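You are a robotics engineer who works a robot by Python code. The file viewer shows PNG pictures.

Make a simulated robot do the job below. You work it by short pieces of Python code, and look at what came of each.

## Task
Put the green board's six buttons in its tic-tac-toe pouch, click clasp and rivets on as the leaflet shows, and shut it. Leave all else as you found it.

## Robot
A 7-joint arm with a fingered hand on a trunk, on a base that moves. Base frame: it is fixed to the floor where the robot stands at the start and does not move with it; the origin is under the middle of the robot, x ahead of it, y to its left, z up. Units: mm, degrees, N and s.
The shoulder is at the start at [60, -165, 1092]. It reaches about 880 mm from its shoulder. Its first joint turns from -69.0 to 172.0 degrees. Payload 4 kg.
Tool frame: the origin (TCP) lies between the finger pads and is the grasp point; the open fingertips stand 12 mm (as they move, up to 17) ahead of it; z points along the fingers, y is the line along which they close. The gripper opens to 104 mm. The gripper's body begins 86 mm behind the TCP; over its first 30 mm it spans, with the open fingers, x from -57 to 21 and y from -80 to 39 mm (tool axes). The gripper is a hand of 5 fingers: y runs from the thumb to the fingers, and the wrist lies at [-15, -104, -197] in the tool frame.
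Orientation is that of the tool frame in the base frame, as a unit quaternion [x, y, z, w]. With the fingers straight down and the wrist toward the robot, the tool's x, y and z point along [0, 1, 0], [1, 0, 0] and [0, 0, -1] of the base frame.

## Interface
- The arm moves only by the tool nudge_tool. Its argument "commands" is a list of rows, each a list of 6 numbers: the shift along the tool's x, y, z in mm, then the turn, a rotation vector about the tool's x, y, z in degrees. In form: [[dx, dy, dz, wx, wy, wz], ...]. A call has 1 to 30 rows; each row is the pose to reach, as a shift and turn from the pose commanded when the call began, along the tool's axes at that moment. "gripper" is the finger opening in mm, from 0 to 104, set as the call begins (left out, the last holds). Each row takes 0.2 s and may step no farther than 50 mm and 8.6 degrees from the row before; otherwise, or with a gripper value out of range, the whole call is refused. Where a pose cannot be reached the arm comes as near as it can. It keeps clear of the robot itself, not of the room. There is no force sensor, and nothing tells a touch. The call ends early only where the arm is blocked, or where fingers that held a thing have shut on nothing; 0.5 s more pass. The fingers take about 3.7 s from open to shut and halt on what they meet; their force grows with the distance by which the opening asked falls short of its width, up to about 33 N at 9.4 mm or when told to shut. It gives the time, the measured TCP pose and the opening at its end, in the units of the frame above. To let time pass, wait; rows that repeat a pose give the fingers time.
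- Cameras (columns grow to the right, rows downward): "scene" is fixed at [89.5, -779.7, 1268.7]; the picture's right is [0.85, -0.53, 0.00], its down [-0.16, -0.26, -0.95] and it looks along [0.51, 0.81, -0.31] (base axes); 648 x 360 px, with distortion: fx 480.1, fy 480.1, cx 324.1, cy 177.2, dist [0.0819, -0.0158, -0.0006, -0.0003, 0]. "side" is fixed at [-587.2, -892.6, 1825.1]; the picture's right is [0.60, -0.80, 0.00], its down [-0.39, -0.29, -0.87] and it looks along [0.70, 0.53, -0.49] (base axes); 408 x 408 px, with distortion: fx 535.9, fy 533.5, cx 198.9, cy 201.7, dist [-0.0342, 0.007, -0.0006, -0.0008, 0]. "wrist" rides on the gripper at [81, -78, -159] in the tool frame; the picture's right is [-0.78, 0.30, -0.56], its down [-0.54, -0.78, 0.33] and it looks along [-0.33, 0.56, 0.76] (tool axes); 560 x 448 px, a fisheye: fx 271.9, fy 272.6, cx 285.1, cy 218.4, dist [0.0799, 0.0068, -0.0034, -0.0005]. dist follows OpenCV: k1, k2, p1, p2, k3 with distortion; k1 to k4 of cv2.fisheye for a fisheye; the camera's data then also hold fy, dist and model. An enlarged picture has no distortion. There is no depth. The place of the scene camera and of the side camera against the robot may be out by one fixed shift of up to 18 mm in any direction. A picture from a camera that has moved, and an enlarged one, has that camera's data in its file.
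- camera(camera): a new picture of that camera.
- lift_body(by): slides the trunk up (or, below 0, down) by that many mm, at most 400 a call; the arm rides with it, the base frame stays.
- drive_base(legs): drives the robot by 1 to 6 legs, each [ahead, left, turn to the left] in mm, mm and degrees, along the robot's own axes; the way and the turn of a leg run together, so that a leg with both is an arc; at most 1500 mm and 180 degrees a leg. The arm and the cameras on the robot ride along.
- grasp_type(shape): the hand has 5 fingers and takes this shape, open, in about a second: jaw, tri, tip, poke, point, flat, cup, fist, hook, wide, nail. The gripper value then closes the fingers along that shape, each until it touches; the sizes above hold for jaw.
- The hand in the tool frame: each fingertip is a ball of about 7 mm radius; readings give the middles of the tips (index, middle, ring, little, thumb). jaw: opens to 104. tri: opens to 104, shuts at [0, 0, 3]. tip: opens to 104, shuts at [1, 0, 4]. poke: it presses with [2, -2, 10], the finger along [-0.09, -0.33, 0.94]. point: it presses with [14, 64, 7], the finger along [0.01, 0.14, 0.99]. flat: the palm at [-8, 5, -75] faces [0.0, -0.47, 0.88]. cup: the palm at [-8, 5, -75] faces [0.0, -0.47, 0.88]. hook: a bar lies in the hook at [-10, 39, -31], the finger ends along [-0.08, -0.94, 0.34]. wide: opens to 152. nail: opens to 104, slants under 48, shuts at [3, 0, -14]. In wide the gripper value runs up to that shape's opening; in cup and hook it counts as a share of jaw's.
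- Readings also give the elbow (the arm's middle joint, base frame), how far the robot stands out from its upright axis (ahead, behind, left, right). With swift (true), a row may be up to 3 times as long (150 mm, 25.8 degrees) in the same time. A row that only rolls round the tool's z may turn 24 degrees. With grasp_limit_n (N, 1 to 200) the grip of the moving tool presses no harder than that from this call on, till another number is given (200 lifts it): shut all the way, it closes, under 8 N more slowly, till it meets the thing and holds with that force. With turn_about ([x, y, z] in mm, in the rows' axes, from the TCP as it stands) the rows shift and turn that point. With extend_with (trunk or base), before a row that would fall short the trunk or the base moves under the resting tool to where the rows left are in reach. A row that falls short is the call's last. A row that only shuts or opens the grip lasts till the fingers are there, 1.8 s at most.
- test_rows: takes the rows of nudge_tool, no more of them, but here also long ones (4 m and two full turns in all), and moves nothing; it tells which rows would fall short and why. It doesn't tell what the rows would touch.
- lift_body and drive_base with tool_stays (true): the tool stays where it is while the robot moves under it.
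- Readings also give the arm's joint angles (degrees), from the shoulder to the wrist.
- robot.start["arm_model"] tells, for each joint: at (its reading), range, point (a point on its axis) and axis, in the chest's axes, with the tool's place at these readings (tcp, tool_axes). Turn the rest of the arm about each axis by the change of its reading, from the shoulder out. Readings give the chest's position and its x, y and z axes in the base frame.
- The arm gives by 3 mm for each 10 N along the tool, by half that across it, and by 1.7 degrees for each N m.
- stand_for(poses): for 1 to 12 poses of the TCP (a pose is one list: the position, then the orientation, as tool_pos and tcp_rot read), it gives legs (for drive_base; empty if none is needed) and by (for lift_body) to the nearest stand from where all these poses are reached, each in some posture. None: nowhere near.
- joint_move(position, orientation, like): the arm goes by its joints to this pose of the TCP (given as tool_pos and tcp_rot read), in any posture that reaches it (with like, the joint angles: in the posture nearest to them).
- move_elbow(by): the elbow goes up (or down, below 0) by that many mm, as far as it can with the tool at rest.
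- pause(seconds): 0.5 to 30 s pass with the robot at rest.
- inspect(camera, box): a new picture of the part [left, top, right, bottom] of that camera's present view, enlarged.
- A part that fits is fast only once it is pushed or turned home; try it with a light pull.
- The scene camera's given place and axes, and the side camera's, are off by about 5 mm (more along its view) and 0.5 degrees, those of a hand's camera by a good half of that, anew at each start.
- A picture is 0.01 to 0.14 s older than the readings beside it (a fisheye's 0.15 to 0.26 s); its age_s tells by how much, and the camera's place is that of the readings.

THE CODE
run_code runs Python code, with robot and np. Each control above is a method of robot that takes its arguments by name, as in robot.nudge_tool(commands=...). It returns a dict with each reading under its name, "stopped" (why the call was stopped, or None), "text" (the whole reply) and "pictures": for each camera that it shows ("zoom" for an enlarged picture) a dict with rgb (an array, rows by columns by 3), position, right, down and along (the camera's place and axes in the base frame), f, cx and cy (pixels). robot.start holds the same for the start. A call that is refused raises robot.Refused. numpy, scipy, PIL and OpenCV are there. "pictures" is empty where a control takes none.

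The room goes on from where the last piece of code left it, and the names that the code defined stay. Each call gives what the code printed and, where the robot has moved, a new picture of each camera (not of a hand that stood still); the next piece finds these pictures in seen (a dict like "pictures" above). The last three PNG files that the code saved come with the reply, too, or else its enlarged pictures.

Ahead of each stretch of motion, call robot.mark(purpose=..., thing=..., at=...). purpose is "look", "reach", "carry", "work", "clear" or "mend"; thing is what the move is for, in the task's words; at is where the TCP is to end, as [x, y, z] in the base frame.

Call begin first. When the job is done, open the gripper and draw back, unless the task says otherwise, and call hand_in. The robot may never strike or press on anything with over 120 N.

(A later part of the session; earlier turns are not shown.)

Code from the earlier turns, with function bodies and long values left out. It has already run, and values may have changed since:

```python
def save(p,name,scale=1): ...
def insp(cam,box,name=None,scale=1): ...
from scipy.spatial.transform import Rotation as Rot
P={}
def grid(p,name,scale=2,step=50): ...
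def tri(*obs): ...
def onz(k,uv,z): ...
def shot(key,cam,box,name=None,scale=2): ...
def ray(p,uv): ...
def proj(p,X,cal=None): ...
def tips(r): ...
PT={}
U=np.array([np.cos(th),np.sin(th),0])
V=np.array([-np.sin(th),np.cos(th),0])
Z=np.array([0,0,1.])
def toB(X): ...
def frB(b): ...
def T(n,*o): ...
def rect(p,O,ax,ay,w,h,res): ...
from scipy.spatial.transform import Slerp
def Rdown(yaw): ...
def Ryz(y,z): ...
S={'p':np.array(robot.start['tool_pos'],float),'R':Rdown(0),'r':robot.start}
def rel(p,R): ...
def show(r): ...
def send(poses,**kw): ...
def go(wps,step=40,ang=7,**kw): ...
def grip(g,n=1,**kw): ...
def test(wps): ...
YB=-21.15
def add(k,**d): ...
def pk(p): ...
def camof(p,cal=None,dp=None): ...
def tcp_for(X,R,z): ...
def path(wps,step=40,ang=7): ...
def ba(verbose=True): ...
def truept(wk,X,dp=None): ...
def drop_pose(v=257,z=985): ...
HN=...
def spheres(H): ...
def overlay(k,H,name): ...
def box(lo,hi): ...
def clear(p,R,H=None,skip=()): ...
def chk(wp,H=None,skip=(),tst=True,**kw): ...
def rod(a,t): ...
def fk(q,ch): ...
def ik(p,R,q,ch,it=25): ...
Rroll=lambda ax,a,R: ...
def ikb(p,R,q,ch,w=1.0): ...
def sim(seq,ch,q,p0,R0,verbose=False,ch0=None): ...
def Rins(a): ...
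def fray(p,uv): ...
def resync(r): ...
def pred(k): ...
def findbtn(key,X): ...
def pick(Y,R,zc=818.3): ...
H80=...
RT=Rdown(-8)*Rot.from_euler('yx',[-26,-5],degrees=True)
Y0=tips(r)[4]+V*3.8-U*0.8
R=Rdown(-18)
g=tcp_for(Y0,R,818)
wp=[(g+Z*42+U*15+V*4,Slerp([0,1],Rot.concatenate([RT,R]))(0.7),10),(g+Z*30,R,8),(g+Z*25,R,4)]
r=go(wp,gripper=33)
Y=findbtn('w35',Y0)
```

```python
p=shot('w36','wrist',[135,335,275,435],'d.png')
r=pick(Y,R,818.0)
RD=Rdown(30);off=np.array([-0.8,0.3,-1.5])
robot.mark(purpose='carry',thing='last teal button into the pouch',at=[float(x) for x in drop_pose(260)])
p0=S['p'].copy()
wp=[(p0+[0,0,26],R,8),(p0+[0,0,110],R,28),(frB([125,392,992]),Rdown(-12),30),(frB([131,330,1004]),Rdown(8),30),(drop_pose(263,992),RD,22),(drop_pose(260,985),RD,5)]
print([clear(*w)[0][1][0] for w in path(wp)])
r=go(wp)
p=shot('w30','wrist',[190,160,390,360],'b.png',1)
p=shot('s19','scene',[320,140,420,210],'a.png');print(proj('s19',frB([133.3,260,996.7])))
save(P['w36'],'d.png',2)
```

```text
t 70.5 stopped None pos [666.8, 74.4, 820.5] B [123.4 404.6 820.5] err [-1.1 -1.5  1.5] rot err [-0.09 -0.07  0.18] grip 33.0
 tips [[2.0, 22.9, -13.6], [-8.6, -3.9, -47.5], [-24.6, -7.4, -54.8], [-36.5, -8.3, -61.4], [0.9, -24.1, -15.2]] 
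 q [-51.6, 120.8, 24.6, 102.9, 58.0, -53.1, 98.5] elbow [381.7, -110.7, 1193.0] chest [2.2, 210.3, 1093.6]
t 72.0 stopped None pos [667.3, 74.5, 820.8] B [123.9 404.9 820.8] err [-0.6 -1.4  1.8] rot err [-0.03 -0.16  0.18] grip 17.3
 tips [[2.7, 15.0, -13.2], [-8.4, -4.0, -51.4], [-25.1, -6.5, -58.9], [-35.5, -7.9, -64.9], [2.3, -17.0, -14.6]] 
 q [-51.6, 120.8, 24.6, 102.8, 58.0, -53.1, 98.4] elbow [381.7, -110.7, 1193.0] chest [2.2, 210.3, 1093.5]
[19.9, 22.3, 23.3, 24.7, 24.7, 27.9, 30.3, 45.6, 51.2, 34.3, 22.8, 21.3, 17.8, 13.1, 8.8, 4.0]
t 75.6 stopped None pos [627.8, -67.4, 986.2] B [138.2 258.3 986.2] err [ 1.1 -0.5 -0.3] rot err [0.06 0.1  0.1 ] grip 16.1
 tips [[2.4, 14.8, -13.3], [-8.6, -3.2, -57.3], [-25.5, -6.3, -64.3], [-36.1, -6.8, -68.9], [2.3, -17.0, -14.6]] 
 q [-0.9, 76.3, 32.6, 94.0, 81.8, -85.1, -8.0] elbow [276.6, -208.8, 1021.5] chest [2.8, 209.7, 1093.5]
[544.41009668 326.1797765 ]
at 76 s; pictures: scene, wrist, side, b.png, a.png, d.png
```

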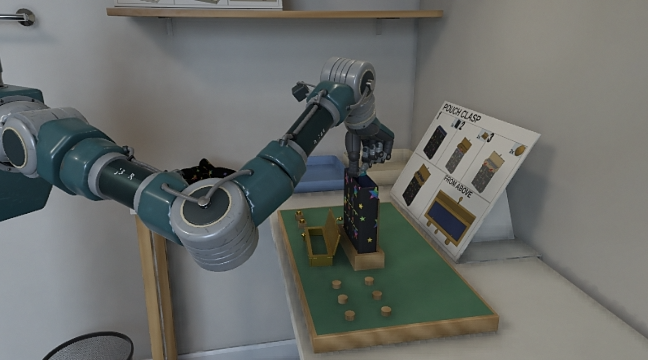

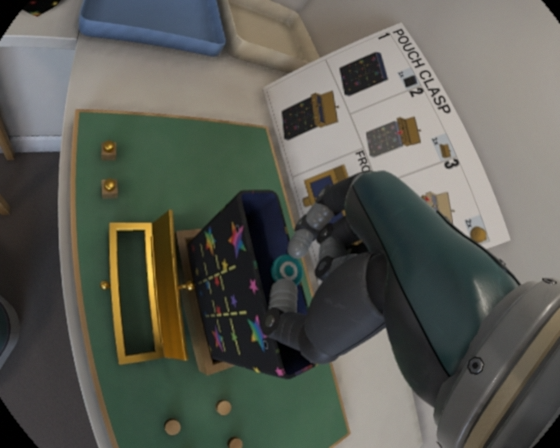

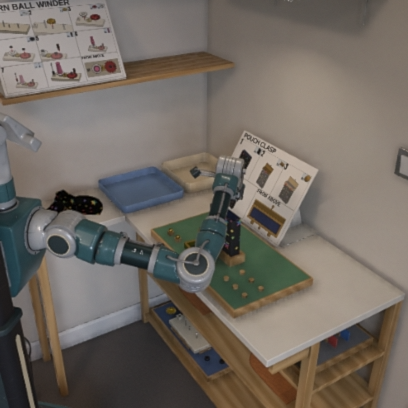

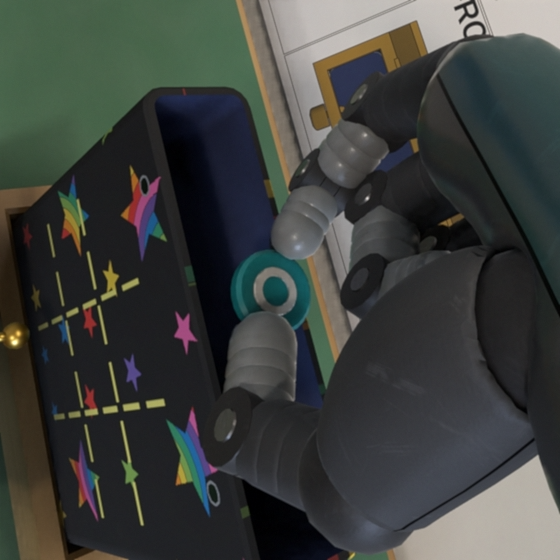

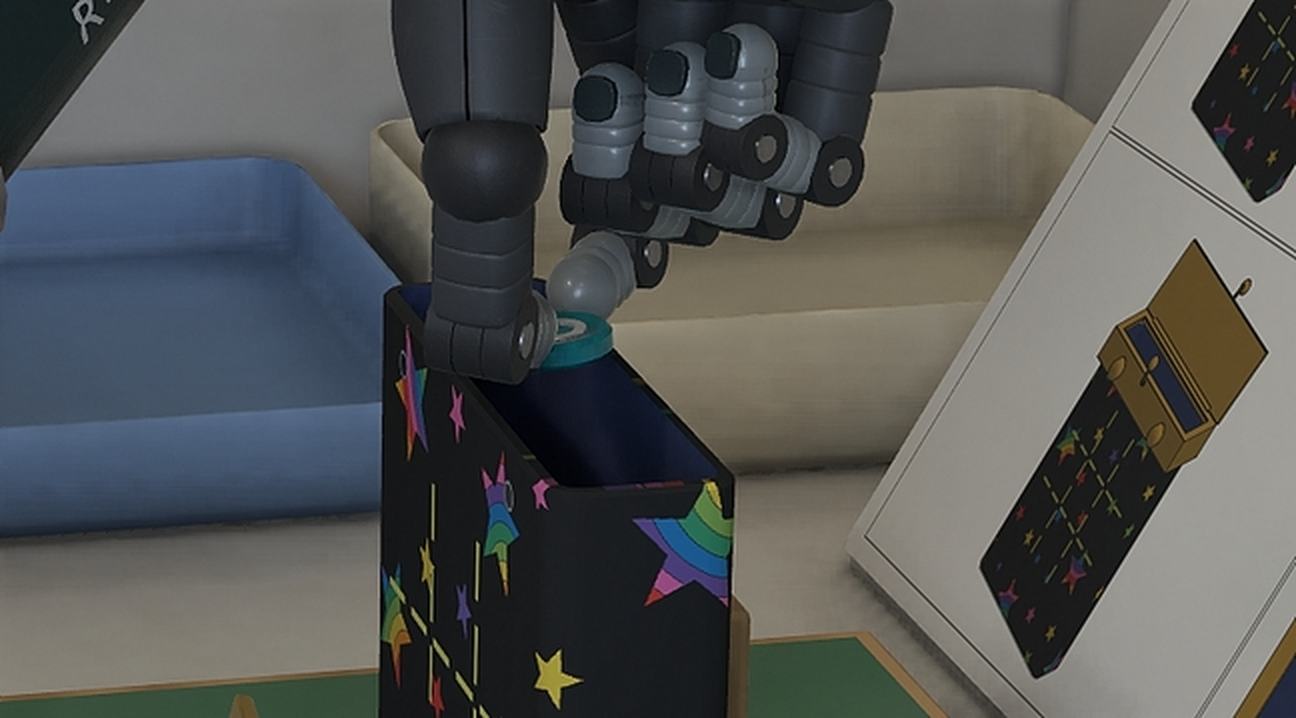

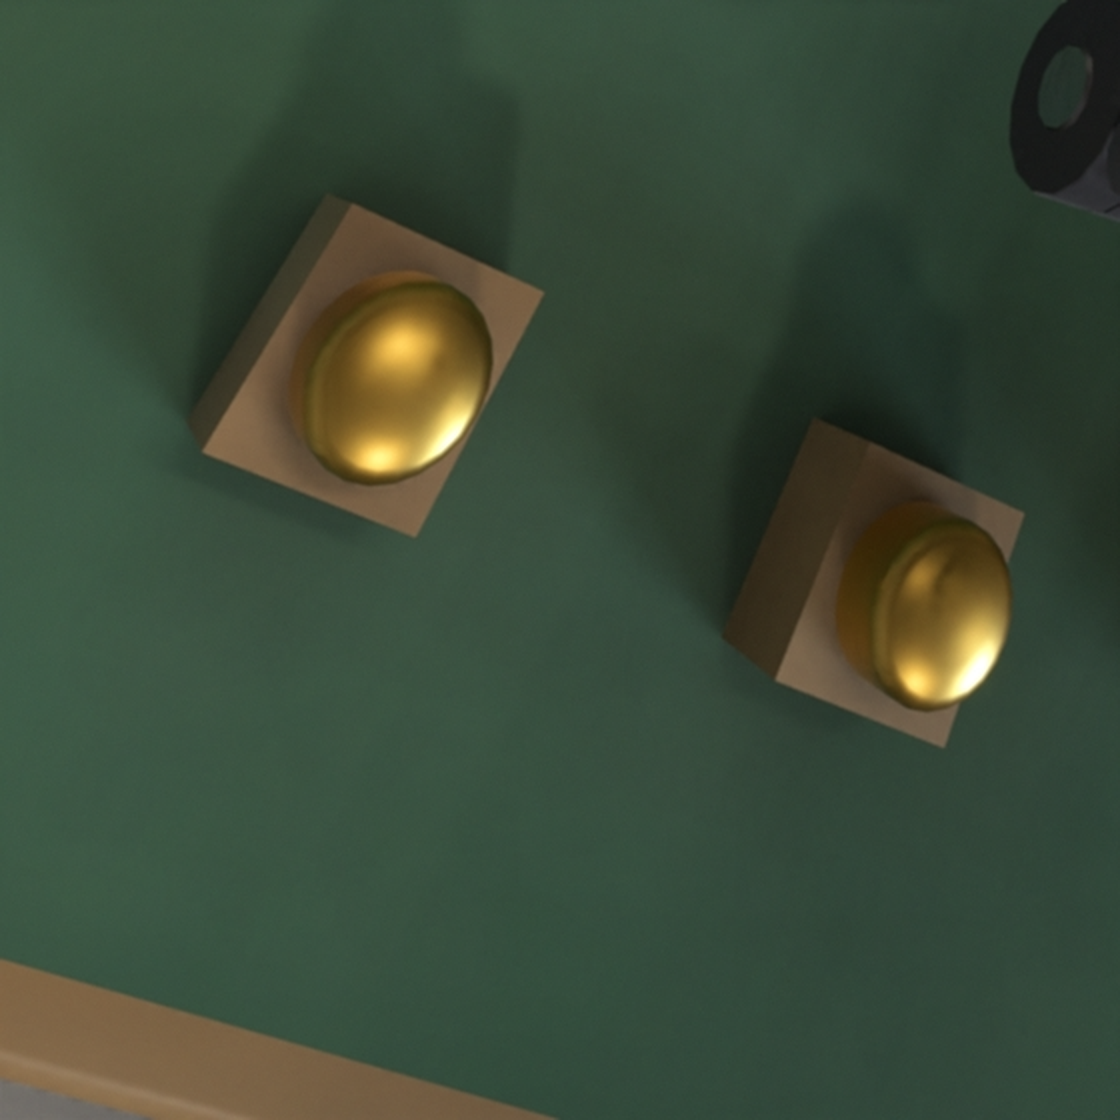

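```python
r=grip(33,1)
p=shot('s19','scene',[320,140,420,210],'c.png',1)
robot.mark(purpose='reach',thing='clasp',at=[float(x) for x in frB([52,280,828])])
r=go([(frB([115,262,1008]),Rdown(34),20),(frB([50,270,1020]),Rdown(45)*Rot.from_euler('y',-8,degrees=True),25)])
r=robot.grasp_type(shape='wide');S['r']=r;show(r)
p=shot('s22','scene',[260,40,420,200],'a.png');p['r']=r
p=shot('w37','wrist',[190,140,450,430],'b.png');p['r']=r
p=shot('d22','side',[160,135,260,235],'c.png',3);p['r']=r
```

```text
t 77.0 stopped None pos [627.9, -67.4, 986.6] B [138.3 258.3 986.6] err [ 1.2 -0.5  0.1] rot err [-0.04  0.16 -0.1 ] grip 32.8
 tips [[2.0, 24.2, -12.9], [-9.4, -4.1, -47.3], [-25.3, -6.7, -55.7], [-35.4, -7.3, -63.1], [2.3, -24.6, -14.8]] 
 q [-0.9, 76.4, 32.5, 94.0, 81.8, -85.0, -7.9] elbow [276.6, -208.8, 1021.5] chest [2.7, 209.8, 1093.5]
t 78.5 stopped None pos [551.5, -24.0, 1018.6] B [  51.4  271.2 1018.6] err [ 1.7  0.6 -1.4] rot err [-0.25 -0.21  0.09] grip 32.8
 tips [[2.0, 24.2, -12.9], [-9.4, -4.1, -47.3], [-25.3, -6.7, -55.7], [-36.3, -8.5, -62.3], [2.3, -24.6, -14.8]] 
 q [-1.3, 70.5, 43.4, 112.1, 82.5, -97.6, -12.3] elbow [273.1, -203.2, 991.7] chest [2.3, 210.1, 1093.5]
t 79.4 stopped None pos [551.9, -24.1, 1018.5] B [  51.8  271.3 1018.5] err [ 2.1  0.5 -1.5] rot err [-0.31 -0.06 -0.02] grip 150.8
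 tips [[6.0, 80.9, -13.4], [-10.4, 81.7, -13.1], [-29.3, 77.5, -12.6], [-47.2, 69.7, -29.3], [-1.0, -82.2, -14.5]] 
 q [-1.2, 70.6, 43.3, 112.0, 82.6, -97.6, -12.2] elbow [273.1, -203.2, 991.7] chest [2.5, 210.0, 1093.5]
at 79 s; pictures: scene, wrist, side, a.png, b.png, c.png
```

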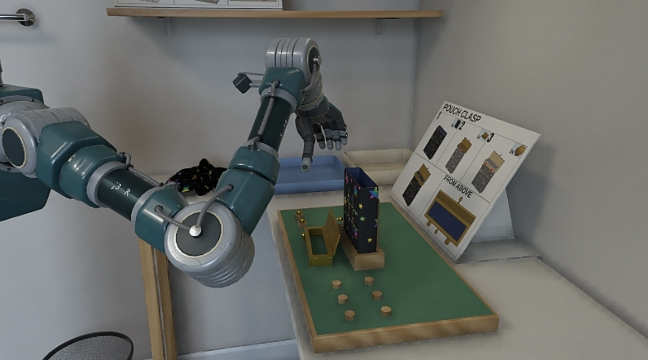

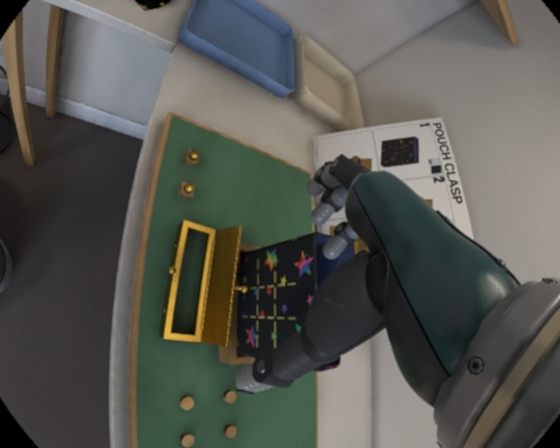

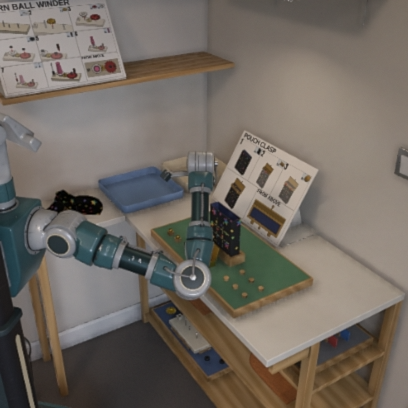

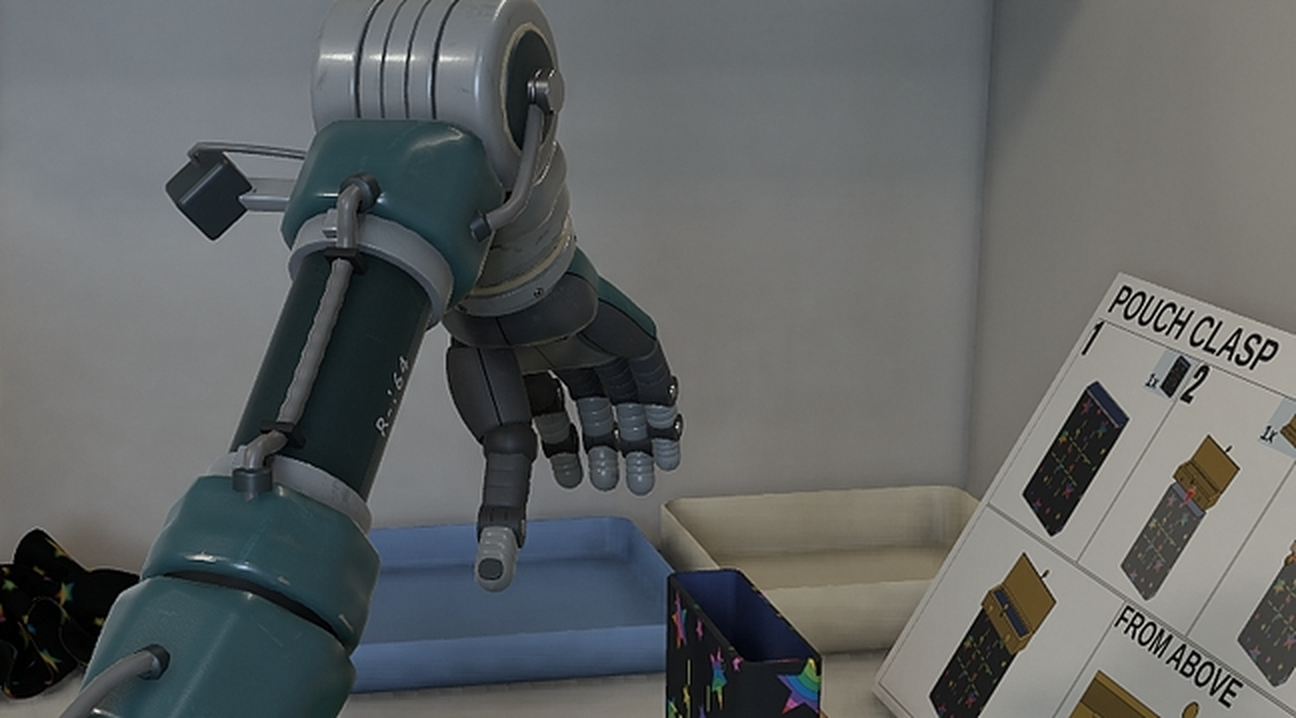

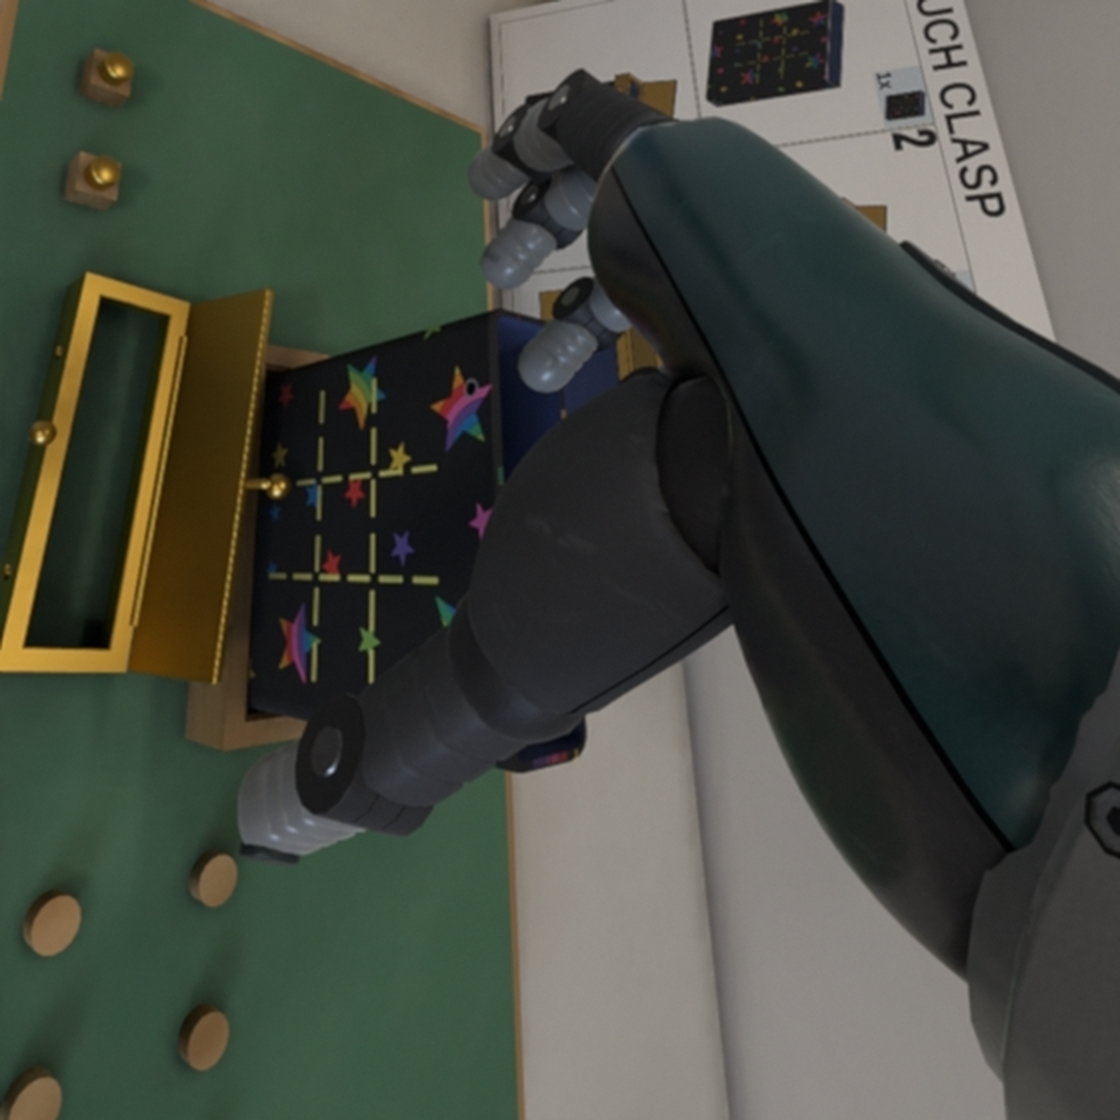

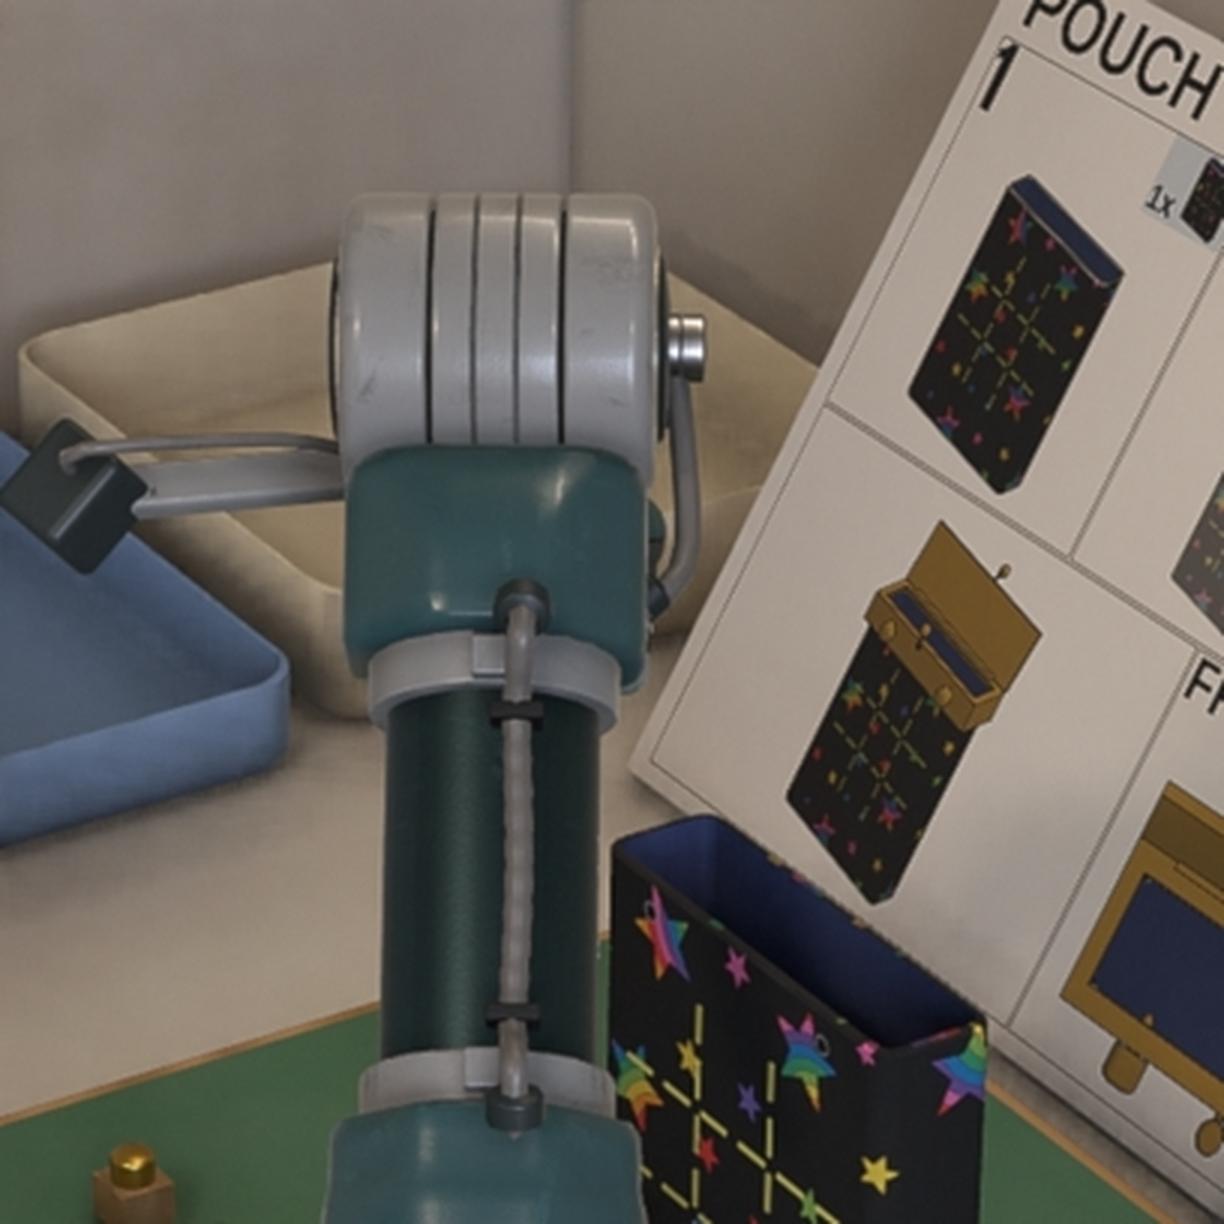

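```python
def toolray(k,uv,r=None):
    r=r or P[k]['r'];p=P[k]
    o,d=ray(k,uv);Rm=Rot.from_quat(r['tcp_rot']).inv();return Rm.apply(o-np.array(r['tool_pos'])),Rm.apply(d)
def onx(k,uv,x):
    o,d=toolray(k,uv);return (o+d*(x-o[0])/d[0]).round(1)
print(proj('w37',tips(r)).round())
for n,uv,x in [('iDIP',(510,127),15),('iPIP',(562,95),17),('tIP',(326,752),8),('rDIP',(530,200),-21.5),('lDIP',(572,298),-40),('tMCP',(535,645),0),('ttip',(297,800),-1),('itip',(496,172),6),('rtip',(508,261),-29.3),('ltip',(547,364),-47)]: print(n,onx('w37',uv,x))
for k,pts in [('w18',[(431,76),(139,974),(503,988),(704,152)]),('w26',[(316,495),(288,1043),(494,997),(495,501)]),('w37',[(87,273),(-1,672),(126,672),(190,303)])]:
    c=np.array([toB(onz(k,uv,848.3)) for uv in pts]);print(k,c[:,:2].tolist(),'len',np.linalg.norm(c[0]-c[1]).round(1),np.linalg.norm(c[2]-c[3]).round(1),'w',np.linalg.norm(c[1]-c[2]).round(1),'centre',c.mean(0),'ang',np.degrees(np.arctan2(-(c[0]-c[1])[0],(c[0]-c[1])[1])).round(2))
print([toB(PT[n]) for n in ['cFL','ciFL','ciBL','ciFR','ciBR','G1']])
```

```text
[[504. 152.]
 [549. 186.]
 [594. 236.]
 [683. 273.]
 [300. 907.]]
iDIP [ 15.   72.3 -28.9]
iPIP [ 17.   65.9 -50.5]
tIP [  8.  -62.2 -23.5]
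rDIP [-21.5  98.6  12. ]
lDIP [-40.   69.7   4.6]
tMCP [  0.  -42.4 -57.4]
ttip [ -1.  -69.2  -2.8]
itip [  6.   74.1 -12.5]
rtip [-29.3  86.1  27. ]
ltip [-47.   54.9  18.3]
w18 [[36.8, 352.3], [24.1, 213.0], [68.2, 208.9], [80.9, 348.1]] len 139.9 139.8 w 44.3 centre [ 52.5   280.575 848.3  ] ang -5.21
w26 [[36.7, 352.4], [24.3, 212.7], [68.3, 209.3], [81.4, 348.5]] len 140.2 139.8 w 44.1 centre [ 52.675 280.725 848.3  ] ang -5.07
w37 [[36.5, 353.2], [24.8, 212.7], [68.3, 209.1], [80.9, 349.6]] len 141.0 141.1 w 43.6 centre [ 52.625 281.15  848.3  ] ang -4.76
[array([ 36.8, 352. , 848.7]), array([ 43. , 344.9, 848.6]), array([ 73.4, 341.6, 848.8]), array([ 31.7, 219.2, 848.7]), array([ 61.7, 216.6, 848.6]), array([  0.3,   3.9, 828. ])]
at 79 s; pictures: none, as the robot has not moved
```

```python
tw=np.array(r['fingertips'])
HW=[(tuple(tw[0]),(8,70,-32),8),((8,70,-32),(11,25,-82),10),(tuple(tw[1]),(-10,71,-32),8.5),((-10,71,-32),(-9,27,-84),10),(tuple(tw[2]),(-29,66,-32),8),((-29,66,-32),(-29,24,-86),10),(tuple(tw[3]),(-47,22,-88),8.5),
(tuple(tw[4]),(0,-70,-34),8.5),((0,-70,-34),(1,-55,-60),10),((1,-55,-60),(3,-42,-100),15)]+HN[15:]
CC=frB([52.6,280.7,828.2]);CA=-5.1
def Rclasp(ca,rho): return Rdown(YB+90+ca)*Rot.from_euler('y',-rho,degrees=True)
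def clasp_tcp(rho,a0,h0):
    R=Rclasp(CA,rho);A=Rot.from_euler('z',CA,degrees=True).apply(U)
    return CC+A*a0+Z*h0-R.apply([-1,-0.3,-14.5]),R
for rho in [28,32,36,40]:
    for a0 in [-12,-9,-6]:
        g,R=clasp_tcp(rho,a0,13)
        tt=(toB(g+R.apply(tw))-toB(CC))@Rot.from_euler('z',CA,degrees=True).as_matrix()
        print(rho,a0,[(n,c[0]) for n,c in clear(g,R,HW)[:3]],tt[:,[0,2]].round(1).tolist())
g,R=clasp_tcp(34,-9,13)
wp=[(g+Z*110-U*8,Rclasp(CA-3,30),25),(g+Z*34-U*2,R,22),(g+Z*27,R,4)]
chk(wp+[(g,R,9)],HW)
```

```text
28 -12 [('clasp', -3.9), ('lid', -0.8), ('r1', 14.9)] [[-17.7, 8.7], [-3.0, 16.2], [13.8, 24.6], [21.9, 47.8], [-12.0, 13.0]]
28 -9 [('clasp', -5.3), ('lid', -3.7), ('r1', 15.1)] [[-14.7, 8.7], [-0.1, 16.2], [16.9, 24.6], [24.9, 47.8], [-9.0, 13.0]]
28 -6 [('lid', -6.6), ('clasp', -6.1), ('r1', 15.4)] [[-11.7, 8.7], [2.9, 16.2], [19.9, 24.6], [27.9, 47.8], [-6.0, 13.0]]
32 -12 [('clasp', -4.3), ('lid', 2.2), ('r1', 14.9)] [[-17.4, 8.4], [-3.3, 16.8], [13.0, 26.4], [19.4, 50.0], [-12.0, 13.0]]
32 -9 [('clasp', -5.6), ('lid', -0.7), ('r1', 15.1)] [[-14.4, 8.4], [-0.3, 16.8], [16.0, 26.4], [22.4, 50.0], [-9.0, 13.0]]
32 -6 [('clasp', -7.2), ('lid', -3.6), ('r1', 15.4)] [[-11.4, 8.4], [2.7, 16.8], [19.0, 26.4], [25.4, 50.0], [-6.0, 13.0]]
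36 -12 [('clasp', -4.7), ('lid', 5.3), ('r1', 14.9)] [[-17.0, 8.0], [-3.6, 17.4], [12.0, 28.1], [16.6, 52.1], [-12.0, 13.0]]
36 -9 [('clasp', -5.6), ('lid', 2.4), ('r1', 15.2)] [[-14.0, 8.0], [-0.6, 17.4], [15.0, 28.1], [19.7, 52.1], [-9.0, 13.0]]
36 -6 [('clasp', -8.1), ('lid', -0.5), ('r1', 15.5)] [[-11.1, 8.0], [2.4, 17.4], [18.1, 28.1], [22.7, 52.1], [-6.0, 13.0]]
40 -12 [('clasp', -5.1), ('lid', 7.6), ('r1', 14.9)] [[-16.7, 7.7], [-3.9, 18.0], [10.9, 29.7], [13.8, 54.0], [-12.0, 13.0]]
40 -9 [('clasp', -5.3), ('lid', 5.2), ('r1', 15.2)] [[-13.7, 7.7], [-0.9, 18.0], [13.9, 29.7], [16.8, 54.0], [-9.0, 13.0]]
40 -6 [('clasp', -8.3), ('lid', 2.7), ('r1', 15.5)] [[-10.7, 7.7], [2.1, 18.0], [16.9, 29.7], [19.9, 54.0], [-6.0, 13.0]]
[  47.   274.  1000.6] [('pouch', (31.7, [-29.0, 78.0, -13.0])), ('back', (74.6, [-29.0, 78.0, -13.0]))]
[ 44.8 277.5 981. ] [('pouch', (28.9, [-29.0, 78.0, -13.0])), ('back', (71.6, [-29.0, 78.0, -13.0]))]
[ 43.4 280.  961.2] [('pouch', (28.8, [-47.0, 70.0, -29.0])), ('back', (72.5, [-29.0, 78.0, -13.0]))]
[ 42.9 281.1 941.2] [('pouch', (33.0, [-47.0, 70.0, -29.0])), ('lid', (67.8, [-10.0, 82.0, -13.0]))]
[ 43.6 281.2 918.7] [('pouch', (35.3, [-47.0, 70.0, -29.0])), ('lid', (49.5, [-29.0, 78.0, -13.0]))]
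[ 45.4 281.2 893.6] [('lid', (27.9, [-29.0, 78.0, -13.0])), ('pouch', (35.6, [-47.0, 70.0, -29.0]))]
[ 47.5 281.2 872.4] [('lid', (15.0, [-29.0, 78.0, -13.0])), ('clasp', (25.7, [6.0, 81.0, -13.0]))]
[ 49.1 281.2 861.8] [('lid', (12.2, [-29.0, 78.0, -13.0])), ('clasp', (15.6, [6.0, 81.0, -13.0]))]
[ 50.4 281.2 858.4] [('lid', (10.3, [-29.0, 78.0, -13.0])), ('clasp', (12.8, [6.0, 81.0, -13.0]))]
[ 50.9 281.2 854.5] [('lid', (9.0, [-29.0, 78.0, -13.0])), ('clasp', (9.6, [6.0, 81.0, -13.0]))]
[ 50.9 281.2 847.9] [('clasp', (5.1, [6.0, 81.0, -13.0])), ('lid', (6.2, [-47.0, 70.0, -29.0]))]
[ 50.9 281.2 839.2] [('clasp', (0.0, [7.0, 77.0, -20.0])), ('lid', (3.5, [-47.0, 70.0, -29.0]))]
[ 50.9 281.2 828.6] [('clasp', (-5.7, [8.0, 70.0, -32.0])), ('lid', (0.8, [-47.0, 70.0, -29.0]))]
every row is in reach
at 79 s; pictures: scene, wrist, side
```

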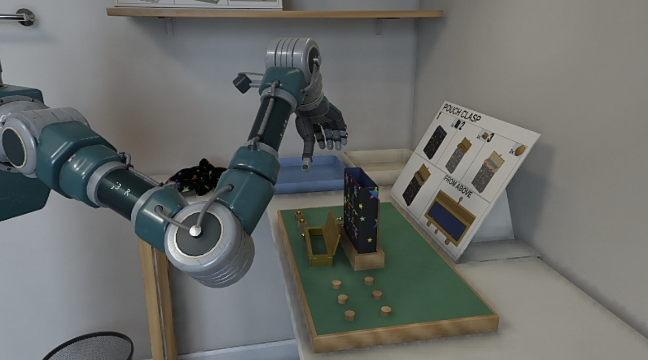

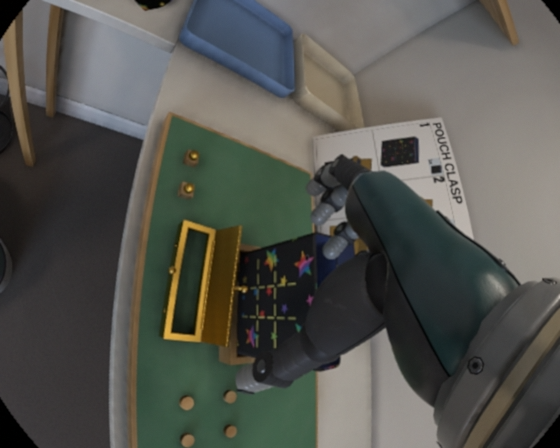

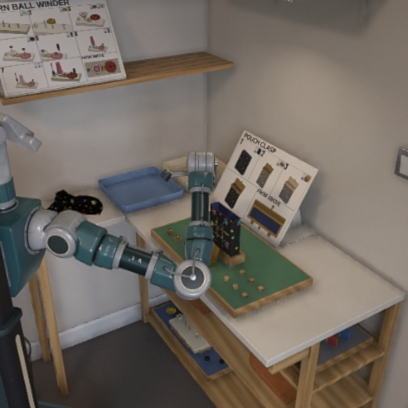

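```python
r=go(wp,gripper=152,grasp_limit_n=200)
p=shot('s23','scene',[260,170,390,275],'a.png');p['r']=r
p=shot('w38','wrist',[180,130,400,430],'b.png');p['r']=r
p=shot('d23','side',[160,200,240,280],'c.png',3);p['r']=r
print(proj('w38',tips(r)).round(),proj('s23',tips(r)).round());pred('w38')
```

```text
t 81.7 stopped None pos [554.5, -14.5, 855.7] B [ 50.8 281.2 855.7] err [-0.1  0.1  0.1] rot err [-0.07 -0.14 -0.11] grip 152.1
 tips [[7.6, 83.3, -14.5], [-10.2, 83.2, -14.3], [-28.2, 82.8, -16.8], [-46.0, 78.1, -38.0], [0.1, -83.3, -15.3]] 
 q [-19.3, 42.2, 42.8, 125.9, 58.9, -75.7, -51.3] elbow [160.3, -156.4, 857.3] chest [2.6, 209.8, 1092.4]
[[646. 161.]
 [695. 202.]
 [749. 237.]
 [858. 258.]
 [426. 954.]] [[522. 330.]
 [568. 300.]
 [610. 263.]
 [619. 187.]
 [587. 549.]]
{'O1': [656.0, 18.0], 'ballF': [522.0, 391.0], 'ballL': [755.0, 616.0], 'cFL': [571.0, 184.0], 'ciFL': [572.0, 222.0], 'ciBL': [606.0, 300.0], 'ciFR': [362.0, 766.0], 'ciBR': [436.0, 803.0], 'stYl': [675.0, 1008.0], 'stG': [879.0, 1100.0], 'hFR': [511.0, 1038.0], 'hBR': [597.0, 1017.0], 'hFRb': [392.0, 981.0], 'X3': [714.0, 245.0], 'O2': [673.0, 323.0], 'O3': [613.0, 352.0]}
at 82 s; pictures: scene, wrist, side, a.png, b.png, c.png
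```

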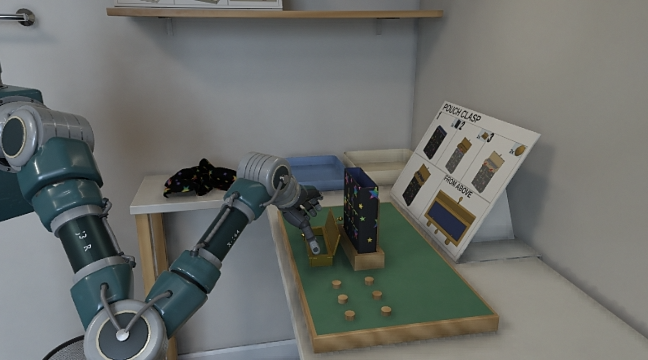

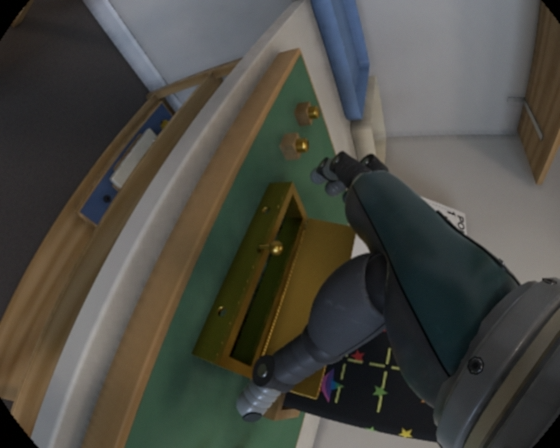

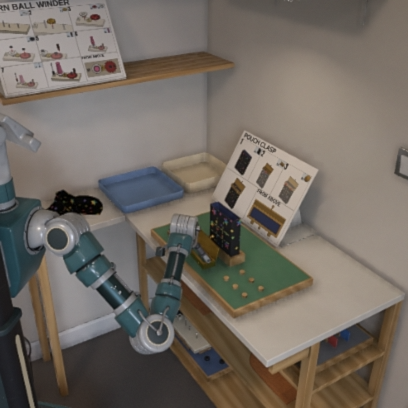

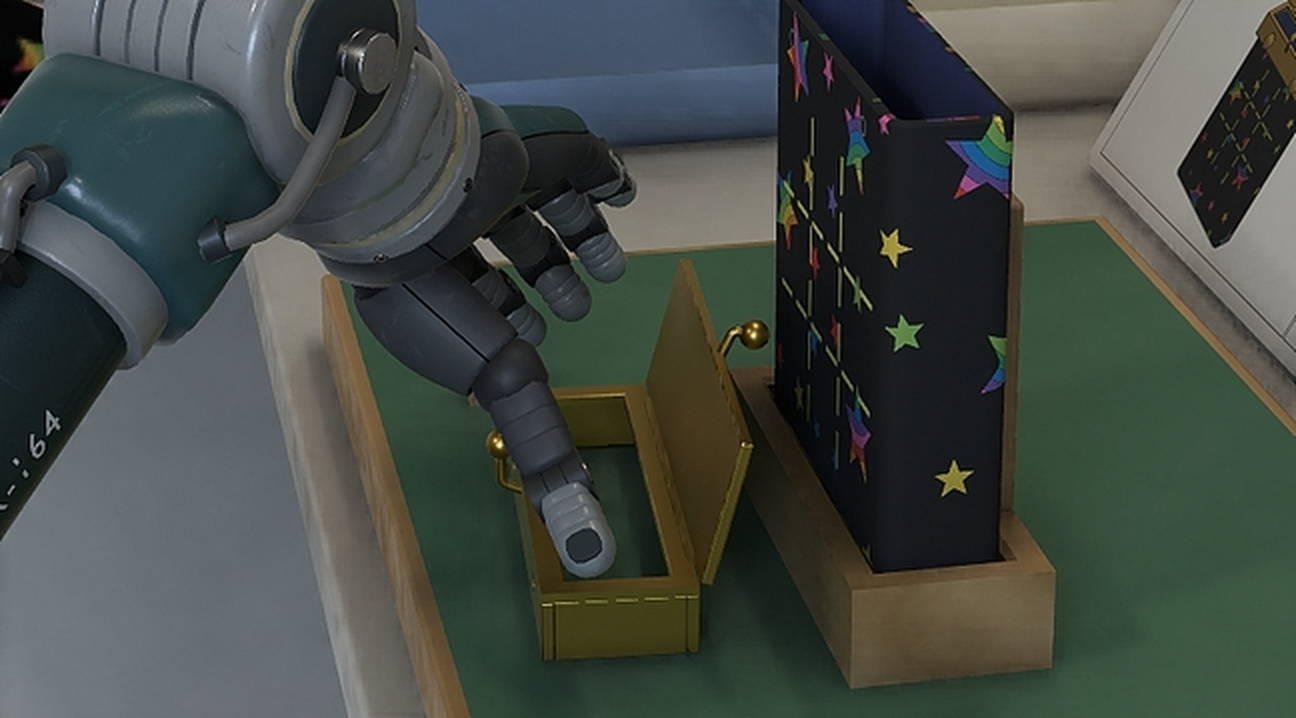

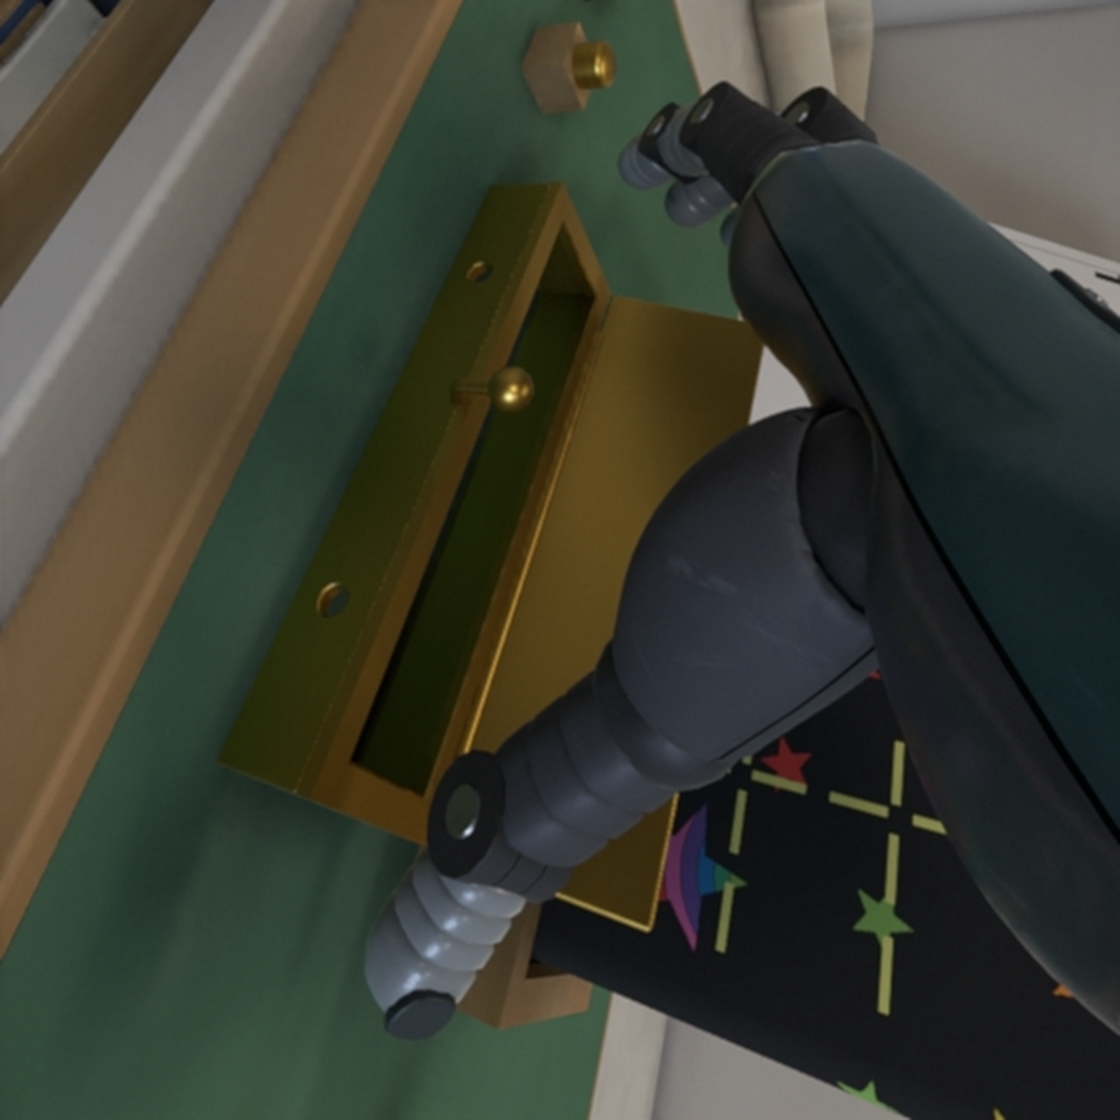

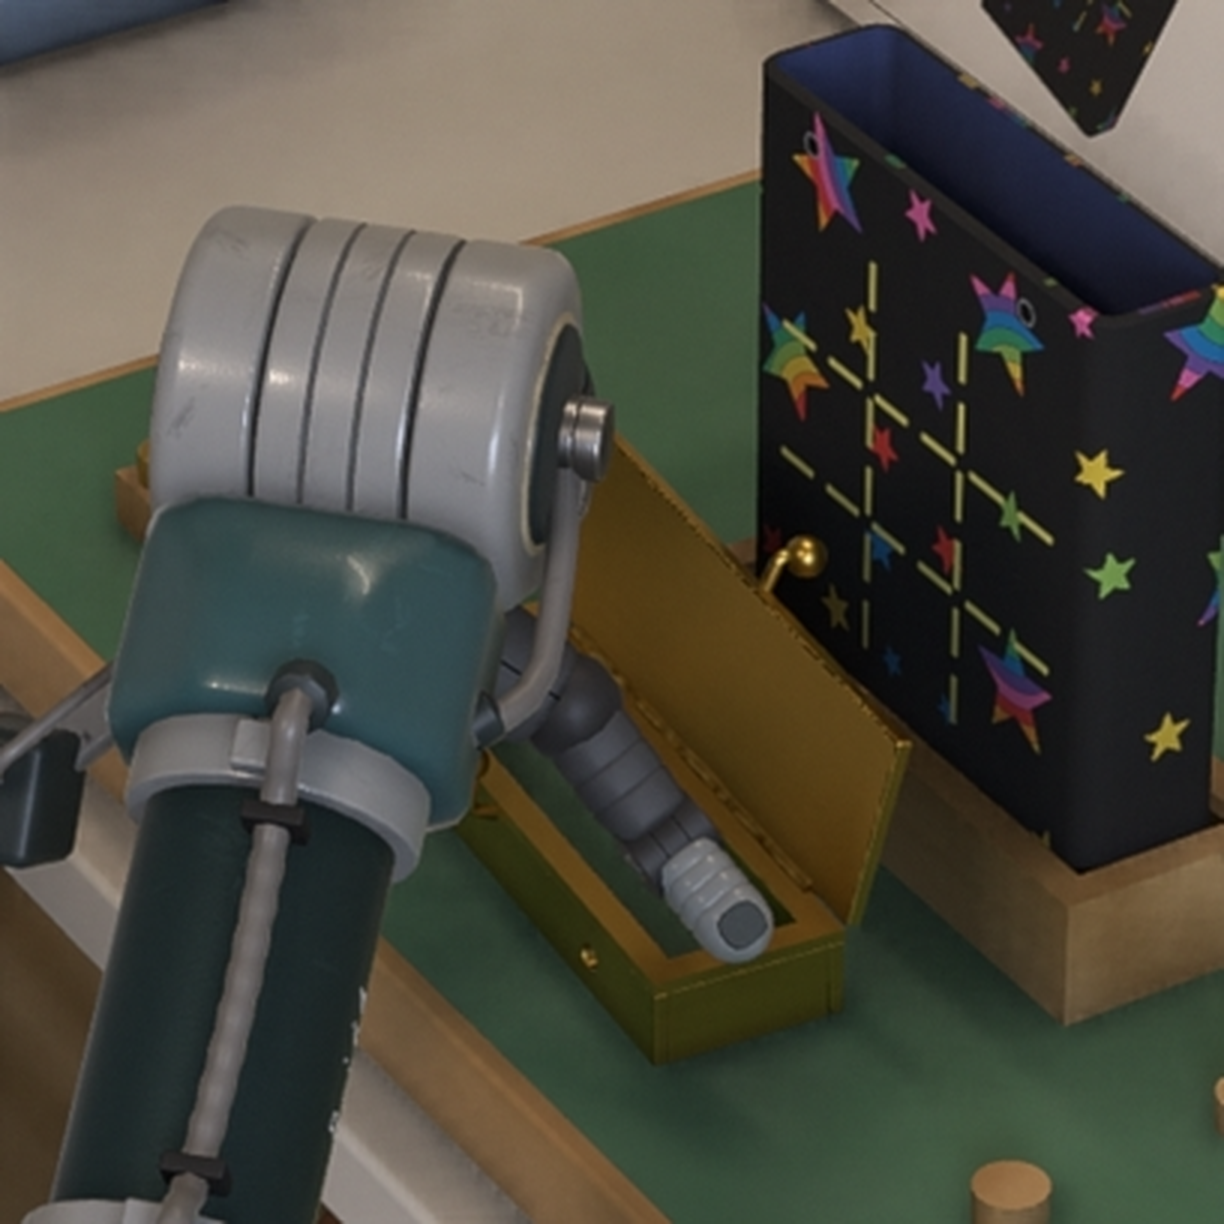

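```python
for n,uv,x in [('iDIP',(658,124),15.5),('iPIP',(702,111),18),('tIP',(462,811),9),('tMCP',(660,700),2),('ttip',(422,963),0),('itip',(644,163),7.6)]: print(n,onx('w38',uv,x))
p=shot('w39','wrist',[200,290,250,340],'a.png');p['r']=r
p=shot('w40','wrist',[295,135,385,215],'b.png');p['r']=r
```

```text
iDIP [ 15.5  79.5 -29.3]
iPIP [ 18.   65.5 -50.7]
tIP [  9.  -65.3 -28.1]
tMCP [  2.  -46.2 -57.6]
ttip [  0.  -84.5 -14.8]
itip [  7.6  82.9 -14. ]
at 82 s; pictures: a.png, b.png
```

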